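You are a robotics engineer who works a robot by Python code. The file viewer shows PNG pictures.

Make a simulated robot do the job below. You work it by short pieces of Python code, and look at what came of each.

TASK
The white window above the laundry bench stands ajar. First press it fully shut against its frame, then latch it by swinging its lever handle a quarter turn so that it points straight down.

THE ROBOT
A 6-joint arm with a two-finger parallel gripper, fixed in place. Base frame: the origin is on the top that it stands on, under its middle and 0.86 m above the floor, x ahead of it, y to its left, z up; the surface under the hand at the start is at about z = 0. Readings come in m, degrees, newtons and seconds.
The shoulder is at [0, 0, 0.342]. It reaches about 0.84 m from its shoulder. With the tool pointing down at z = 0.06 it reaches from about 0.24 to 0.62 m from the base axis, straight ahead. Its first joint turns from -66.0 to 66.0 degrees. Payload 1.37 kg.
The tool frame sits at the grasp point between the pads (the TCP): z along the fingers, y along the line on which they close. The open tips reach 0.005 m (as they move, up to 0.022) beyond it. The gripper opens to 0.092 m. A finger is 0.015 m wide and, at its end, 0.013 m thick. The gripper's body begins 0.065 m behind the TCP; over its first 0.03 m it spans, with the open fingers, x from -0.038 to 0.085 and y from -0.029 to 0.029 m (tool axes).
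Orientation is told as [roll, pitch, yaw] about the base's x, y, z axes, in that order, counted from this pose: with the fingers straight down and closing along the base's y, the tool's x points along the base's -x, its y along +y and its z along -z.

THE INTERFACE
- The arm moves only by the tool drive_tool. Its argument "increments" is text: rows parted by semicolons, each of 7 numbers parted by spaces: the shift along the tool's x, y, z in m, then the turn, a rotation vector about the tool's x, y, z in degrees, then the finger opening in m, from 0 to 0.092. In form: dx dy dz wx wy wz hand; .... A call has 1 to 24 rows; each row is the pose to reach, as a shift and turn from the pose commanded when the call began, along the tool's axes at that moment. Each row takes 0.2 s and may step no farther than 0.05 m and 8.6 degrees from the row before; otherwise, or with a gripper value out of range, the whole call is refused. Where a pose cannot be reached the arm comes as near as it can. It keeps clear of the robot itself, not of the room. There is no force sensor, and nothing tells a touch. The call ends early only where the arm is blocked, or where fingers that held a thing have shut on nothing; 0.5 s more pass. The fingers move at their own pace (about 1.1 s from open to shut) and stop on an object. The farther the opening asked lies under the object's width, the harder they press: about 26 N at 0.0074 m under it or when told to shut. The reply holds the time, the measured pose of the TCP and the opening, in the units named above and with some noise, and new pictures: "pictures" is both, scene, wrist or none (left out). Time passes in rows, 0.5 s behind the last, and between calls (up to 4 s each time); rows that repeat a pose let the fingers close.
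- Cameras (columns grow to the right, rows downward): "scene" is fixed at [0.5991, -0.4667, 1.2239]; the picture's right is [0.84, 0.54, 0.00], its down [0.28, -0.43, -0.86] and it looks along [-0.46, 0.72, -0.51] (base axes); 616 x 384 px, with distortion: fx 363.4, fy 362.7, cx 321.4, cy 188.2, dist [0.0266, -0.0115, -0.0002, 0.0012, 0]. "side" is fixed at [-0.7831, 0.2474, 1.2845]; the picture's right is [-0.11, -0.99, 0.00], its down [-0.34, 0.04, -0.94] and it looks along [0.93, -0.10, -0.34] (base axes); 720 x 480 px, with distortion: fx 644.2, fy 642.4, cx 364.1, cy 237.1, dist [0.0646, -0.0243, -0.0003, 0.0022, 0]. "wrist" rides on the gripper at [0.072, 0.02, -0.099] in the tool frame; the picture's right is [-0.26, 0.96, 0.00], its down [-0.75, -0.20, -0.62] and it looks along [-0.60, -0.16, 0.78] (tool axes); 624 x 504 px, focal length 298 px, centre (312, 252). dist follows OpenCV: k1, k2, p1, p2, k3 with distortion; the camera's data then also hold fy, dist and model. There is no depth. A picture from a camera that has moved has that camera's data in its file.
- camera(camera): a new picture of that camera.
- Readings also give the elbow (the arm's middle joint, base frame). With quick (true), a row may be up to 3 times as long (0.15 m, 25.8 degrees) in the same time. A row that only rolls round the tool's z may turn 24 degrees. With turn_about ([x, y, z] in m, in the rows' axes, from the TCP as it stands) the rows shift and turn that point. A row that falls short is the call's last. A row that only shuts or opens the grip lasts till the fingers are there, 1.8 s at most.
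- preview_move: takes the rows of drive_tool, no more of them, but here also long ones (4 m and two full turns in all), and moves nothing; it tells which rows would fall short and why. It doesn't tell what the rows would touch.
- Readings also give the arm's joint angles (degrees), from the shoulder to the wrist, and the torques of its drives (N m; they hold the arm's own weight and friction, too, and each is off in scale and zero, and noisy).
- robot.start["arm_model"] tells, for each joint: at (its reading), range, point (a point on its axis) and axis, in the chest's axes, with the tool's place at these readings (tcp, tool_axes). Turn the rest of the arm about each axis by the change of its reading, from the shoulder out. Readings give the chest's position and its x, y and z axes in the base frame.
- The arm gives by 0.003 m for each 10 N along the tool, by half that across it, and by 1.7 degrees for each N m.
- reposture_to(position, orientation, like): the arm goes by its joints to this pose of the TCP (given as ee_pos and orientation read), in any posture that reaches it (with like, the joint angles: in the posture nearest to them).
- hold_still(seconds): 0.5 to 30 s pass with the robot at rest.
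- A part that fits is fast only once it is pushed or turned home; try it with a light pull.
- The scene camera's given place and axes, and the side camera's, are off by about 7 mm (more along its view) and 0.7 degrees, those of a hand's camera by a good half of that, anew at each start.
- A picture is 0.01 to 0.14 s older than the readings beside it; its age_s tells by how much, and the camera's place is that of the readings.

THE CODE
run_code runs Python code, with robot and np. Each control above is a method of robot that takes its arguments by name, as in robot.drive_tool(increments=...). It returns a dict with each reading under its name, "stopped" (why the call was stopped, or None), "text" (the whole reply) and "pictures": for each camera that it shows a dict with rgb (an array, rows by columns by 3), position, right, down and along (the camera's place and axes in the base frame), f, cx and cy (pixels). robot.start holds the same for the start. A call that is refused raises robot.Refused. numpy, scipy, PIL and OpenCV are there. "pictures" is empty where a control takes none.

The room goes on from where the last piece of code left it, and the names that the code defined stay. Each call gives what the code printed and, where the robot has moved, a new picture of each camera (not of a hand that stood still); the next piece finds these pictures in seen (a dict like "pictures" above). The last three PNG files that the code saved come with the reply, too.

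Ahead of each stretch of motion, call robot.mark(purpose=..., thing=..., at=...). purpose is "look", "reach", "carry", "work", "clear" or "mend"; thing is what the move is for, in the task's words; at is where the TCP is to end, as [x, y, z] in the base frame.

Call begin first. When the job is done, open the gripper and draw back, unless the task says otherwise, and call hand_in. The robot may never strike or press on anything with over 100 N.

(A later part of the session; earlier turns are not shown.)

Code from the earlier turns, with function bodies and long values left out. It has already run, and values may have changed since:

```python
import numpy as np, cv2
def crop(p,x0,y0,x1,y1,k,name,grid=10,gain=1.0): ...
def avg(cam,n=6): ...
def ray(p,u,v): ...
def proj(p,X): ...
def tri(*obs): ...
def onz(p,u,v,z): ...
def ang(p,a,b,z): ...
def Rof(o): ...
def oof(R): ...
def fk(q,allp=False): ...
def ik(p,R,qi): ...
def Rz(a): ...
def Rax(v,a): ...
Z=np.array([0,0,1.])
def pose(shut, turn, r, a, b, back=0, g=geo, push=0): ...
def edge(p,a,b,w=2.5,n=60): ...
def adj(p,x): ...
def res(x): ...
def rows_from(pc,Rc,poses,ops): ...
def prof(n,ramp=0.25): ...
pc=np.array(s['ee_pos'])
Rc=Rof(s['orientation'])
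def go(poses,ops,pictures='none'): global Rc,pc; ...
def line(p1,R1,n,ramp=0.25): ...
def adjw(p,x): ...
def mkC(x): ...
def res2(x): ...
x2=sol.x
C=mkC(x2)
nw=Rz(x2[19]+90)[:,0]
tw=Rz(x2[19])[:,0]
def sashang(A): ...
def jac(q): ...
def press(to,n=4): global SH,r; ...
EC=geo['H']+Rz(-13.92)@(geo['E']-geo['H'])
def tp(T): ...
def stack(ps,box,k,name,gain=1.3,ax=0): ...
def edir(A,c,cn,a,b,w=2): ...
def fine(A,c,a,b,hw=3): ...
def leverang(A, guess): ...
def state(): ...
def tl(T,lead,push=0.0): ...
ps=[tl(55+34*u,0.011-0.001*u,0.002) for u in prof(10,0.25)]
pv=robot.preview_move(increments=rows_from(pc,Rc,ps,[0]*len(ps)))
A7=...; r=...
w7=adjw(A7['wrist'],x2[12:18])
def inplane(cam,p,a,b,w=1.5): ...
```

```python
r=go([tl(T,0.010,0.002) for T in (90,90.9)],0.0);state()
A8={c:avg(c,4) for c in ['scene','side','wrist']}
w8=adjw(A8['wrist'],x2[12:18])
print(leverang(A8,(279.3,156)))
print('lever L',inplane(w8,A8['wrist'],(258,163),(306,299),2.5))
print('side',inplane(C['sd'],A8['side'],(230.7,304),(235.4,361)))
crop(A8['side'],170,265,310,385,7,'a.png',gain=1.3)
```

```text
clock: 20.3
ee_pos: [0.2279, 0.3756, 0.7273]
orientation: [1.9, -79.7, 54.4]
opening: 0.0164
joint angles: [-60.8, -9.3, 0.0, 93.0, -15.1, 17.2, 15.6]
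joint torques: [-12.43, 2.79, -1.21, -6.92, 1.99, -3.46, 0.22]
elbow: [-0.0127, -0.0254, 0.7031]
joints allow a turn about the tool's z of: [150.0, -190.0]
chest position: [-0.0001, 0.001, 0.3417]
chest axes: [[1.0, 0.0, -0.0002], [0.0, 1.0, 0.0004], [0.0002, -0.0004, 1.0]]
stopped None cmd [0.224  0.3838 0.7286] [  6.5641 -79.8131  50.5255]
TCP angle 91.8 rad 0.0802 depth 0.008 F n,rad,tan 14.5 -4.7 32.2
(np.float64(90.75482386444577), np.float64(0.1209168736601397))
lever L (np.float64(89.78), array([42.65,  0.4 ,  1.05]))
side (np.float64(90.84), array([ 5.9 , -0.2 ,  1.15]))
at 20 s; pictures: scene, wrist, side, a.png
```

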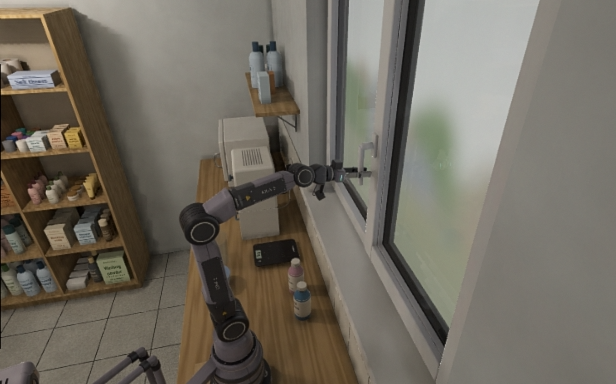

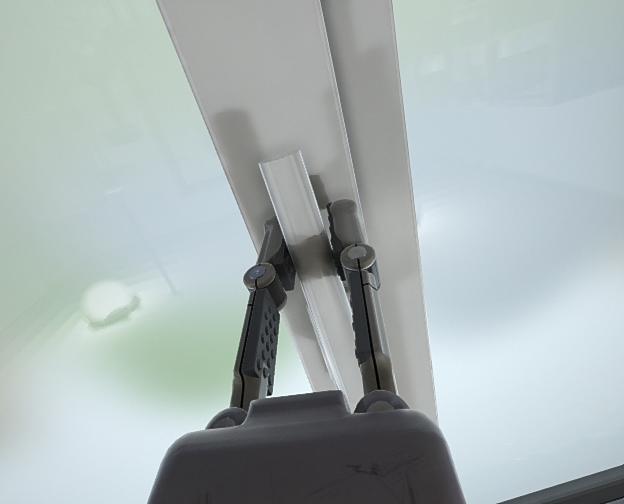

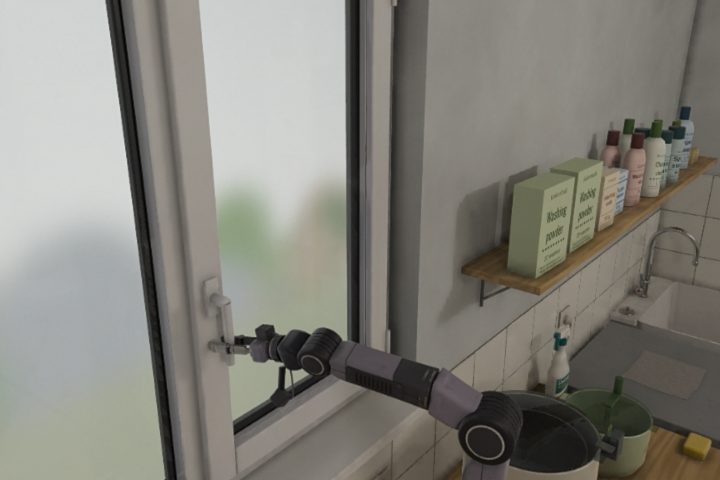

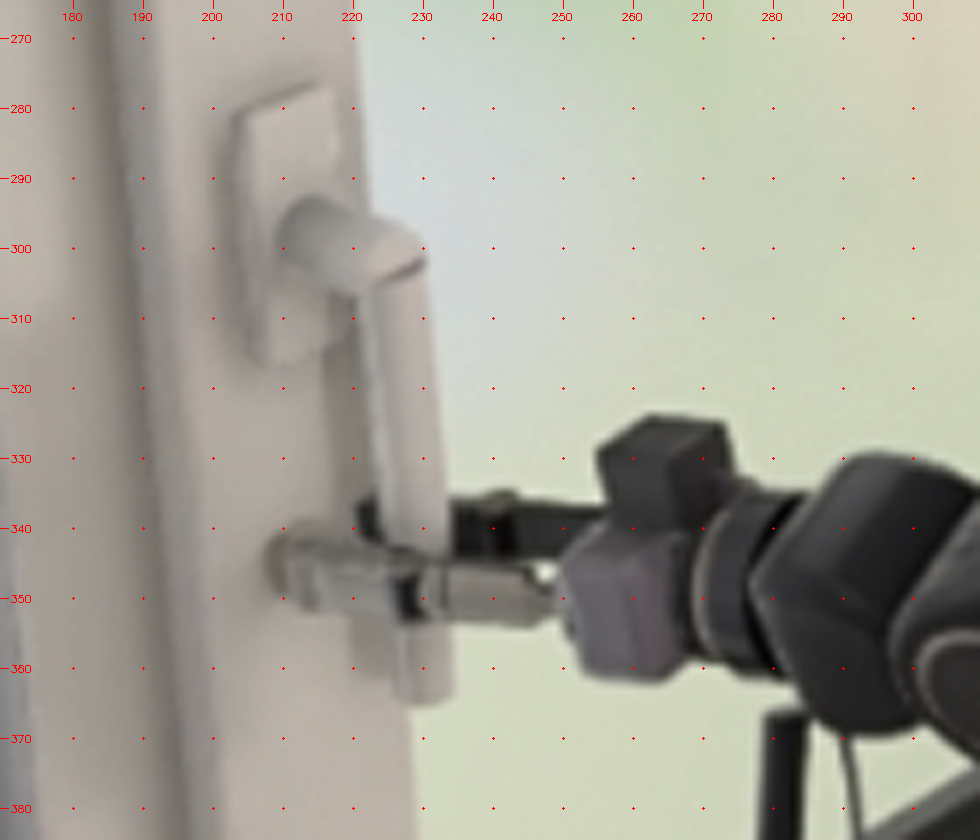

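```python
pm=np.array(r['ee_pos']);pt_=pm+0.0005*tw-0.004*nw
robot.mark(purpose='work',thing='lever handle, light pull to check the latch',at=[round(float(v),3) for v in pt_])
r=go(line(pt_,tp(90)[1],3),0.0);state()
A9={c:avg(c,3) for c in ['side']}
print(fine(A9,'side',(199.4,10),(219.1,250)),inplane(C['sd'],A9['side'],(230.7,304),(235.4,361)))
```

```text
clock: 21.2
ee_pos: [0.2265, 0.3733, 0.7274]
orientation: [-0.8, -79.6, 57.9]
opening: 0.0159
joint angles: [-60.3, -9.6, 0.0, 93.2, -11.5, 17.1, 11.4]
joint torques: [1.96, -5.55, -1.23, -4.92, 0.04, -0.34, 0.08]
elbow: [-0.0158, -0.0286, 0.6987]
joints allow a turn about the tool's z of: [160.0, -180.0]
chest position: [-0.0002, 0.0012, 0.3417]
chest axes: [[1.0, 0.0001, 0.0], [-0.0001, 1.0, -0.0001], [0.0, 0.0001, 1.0]]
stopped None cmd [0.2254 0.3724 0.7273] [  1.5539 -79.6877  55.4559]
TCP angle 91.4 rad 0.0801 depth 0.0054 F n,rad,tan -3.5 -0.5 -6.1
0.5224561433984389 (np.float64(90.77), array([ 4.65, -0.6 ,  0.7 ]))
at 21 s; pictures: scene, wrist, side
```

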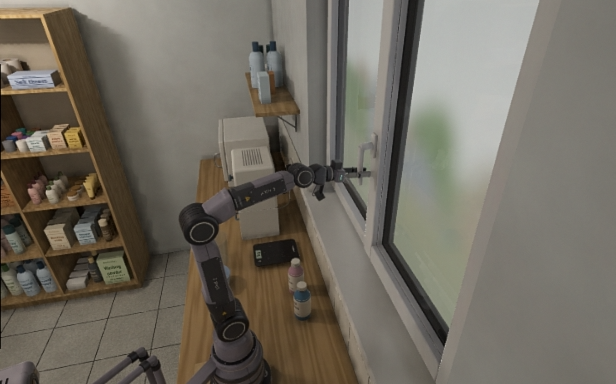

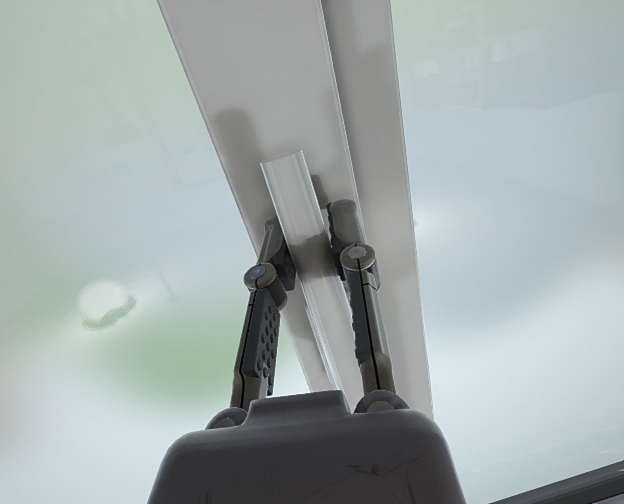

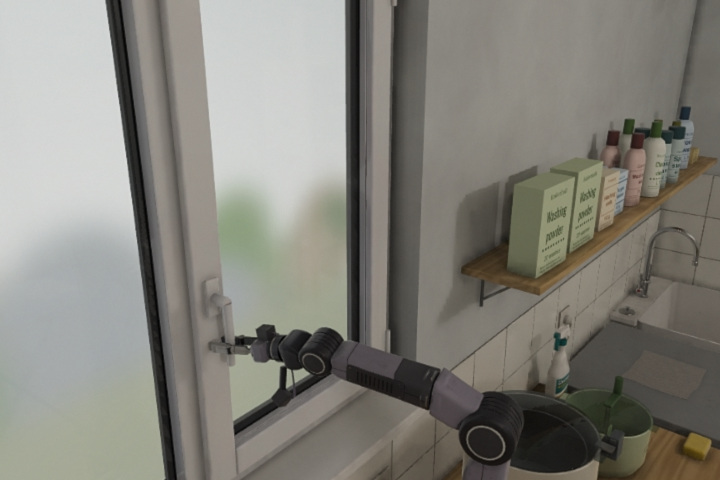

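```python
r=go(line(pc-0.003*nw-0.0005*tw,Rc,2),0.0);state()
A9={c:avg(c,3) for c in ['side']}
print(fine(A9,'side',(199.4,10),(219.1,250)))
```

```text
clock: 21.7
ee_pos: [0.2265, 0.3733, 0.7274]
orientation: [-1.1, -79.6, 58.0]
opening: 0.0159
joint angles: [-60.4, -9.6, 0.0, 93.2, -11.5, 17.1, 11.5]
joint torques: [-1.01, -7.82, -1.28, -4.11, 0.31, 0.15, 0.17]
elbow: [-0.0158, -0.0286, 0.6987]
joints allow a turn about the tool's z of: [160.0, -180.0]
chest position: [-0.0002, 0.0011, 0.3417]
chest axes: [[1.0, 0.0, -0.0001], [0.0, 1.0, -0.0001], [0.0001, 0.0001, 1.0]]
stopped None cmd [0.2229 0.3707 0.7273] [  1.5539 -79.6877  55.4559]
TCP angle 91.4 rad 0.0801 depth 0.0054 F n,rad,tan -13.5 1.9 -1.7
0.5220425646152046
at 22 s; pictures: scene, wrist, side
```

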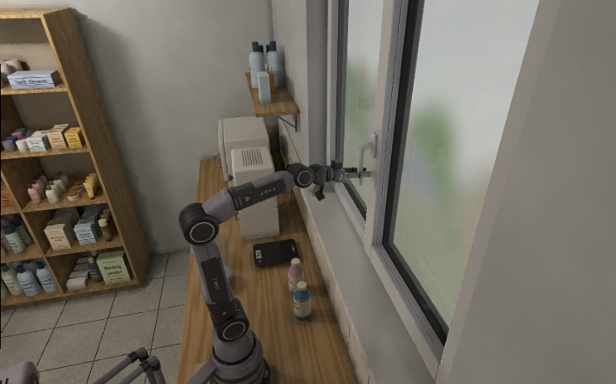

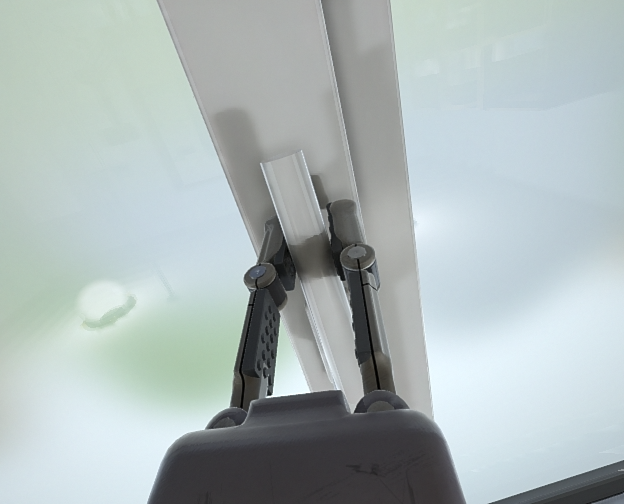

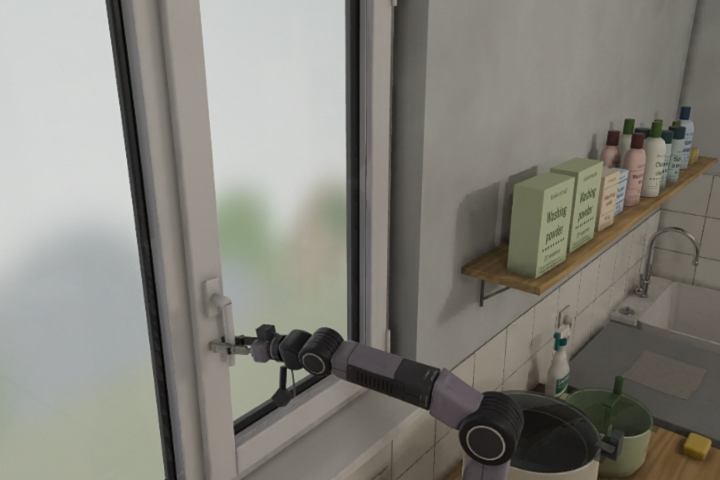

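```python
pe=pc+0.0075*nw;pb=pe-0.12*Rc[:,2]
ps=line(pe,Rc,2)+[(pe,Rc)]+[(pe+(pb-pe)*u,Rc) for u in prof(8,0.3)]
ops=[0,0,0.055]+[0.06,0.068,0.076,0.084,0.092,0.092,0.092,0.092]
print(ik(pb,Rc,r['joint angles'])[0])
pv=robot.preview_move(increments=rows_from(pc,Rc,ps,ops));print(pv['text'])
if 'every row' in pv['text']:
    robot.mark(purpose='clear',thing='lever handle of the window',at=[round(float(v),3) for v in pb])
    r=go(ps,ops)
    A10={c:avg(c,4) for c in ['scene','side','wrist']}
    print(fine(A10,'side',(199.4,10),(219.1,250)),inplane(C['sd'],A10['side'],(230.7,304),(235.0,361)))
    crop(A10['side'],170,265,310,385,7,'a.png',gain=1.3)
```

```text
[-62.7278 -26.2323   0.     100.3271 -12.4988  26.8187  12.4984]
every row is in reach
clock: 24.8
ee_pos: [0.1646, 0.2762, 0.7501]
orientation: [2.1, -79.7, 54.9]
opening: 0.092
joint angles: [-62.4, -26.2, 0.0, 100.2, -11.8, 26.8, 12.0]
joint torques: [0.03, 0.63, -1.4, -5.12, 0.08, -0.56, -0.06]
elbow: [-0.0624, -0.1138, 0.6772]
joints allow a turn about the tool's z of: [160.0, -180.0]
chest position: [-0.0002, 0.0011, 0.3417]
chest axes: [[1.0, 0.0, 0.0], [0.0, 1.0, 0.0], [0.0, 0.0, 1.0]]
stopped None cmd [0.164  0.2769 0.7488] [  1.5539 -79.6877  55.4559]
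-0.02768138271395985 (np.float64(90.44), array([12.59, -0.25,  0.35]))
at 25 s; pictures: scene, wrist, side, a.png
```

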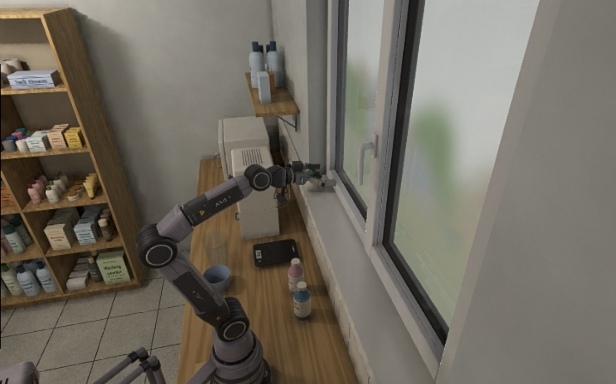

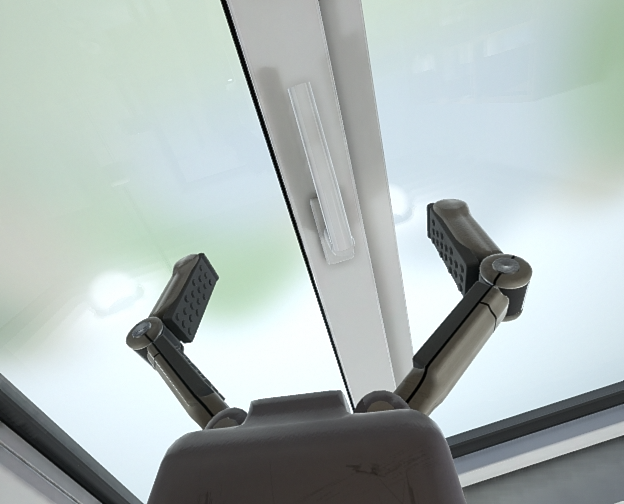

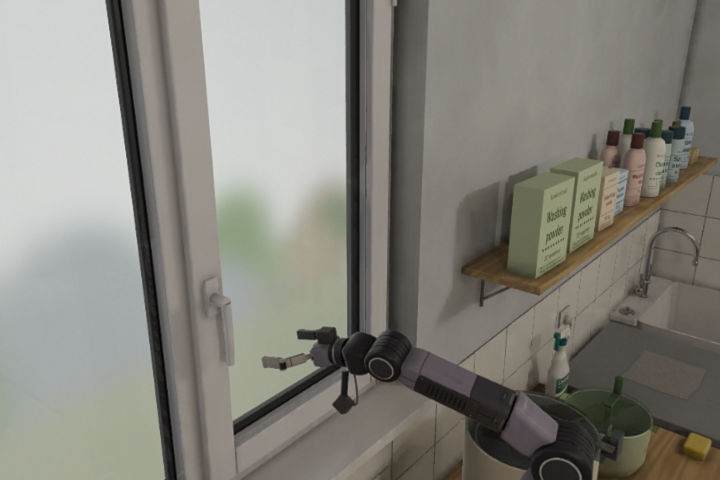

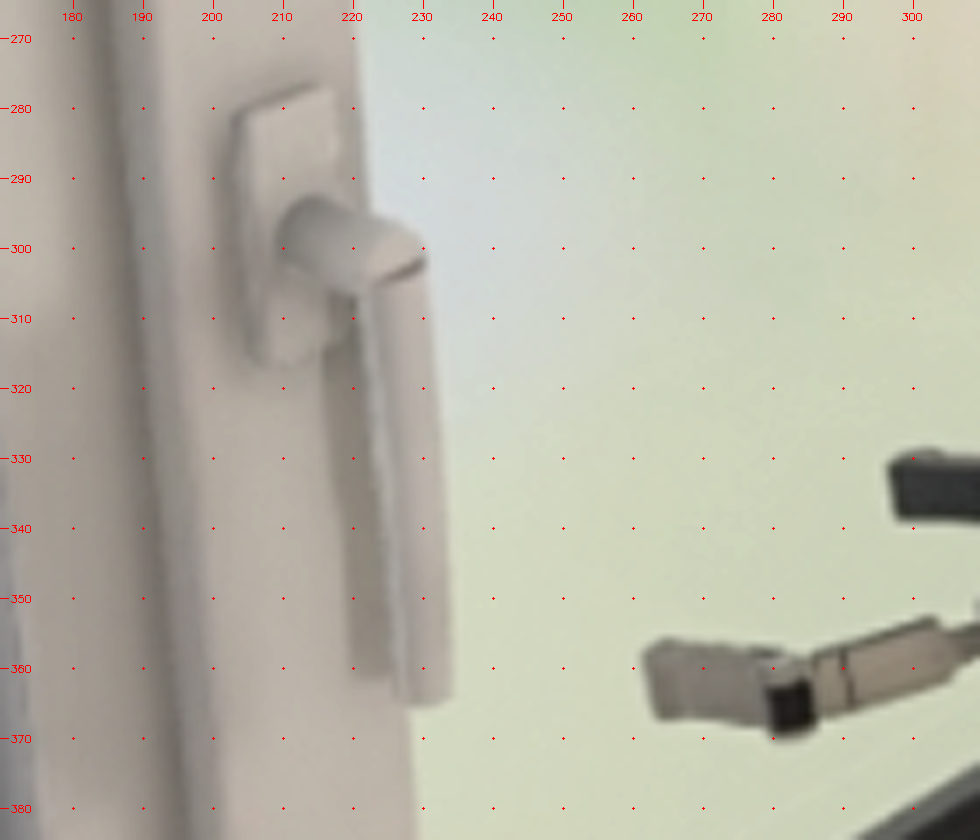

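Request:
hand_in()

```text
Handed in.
```

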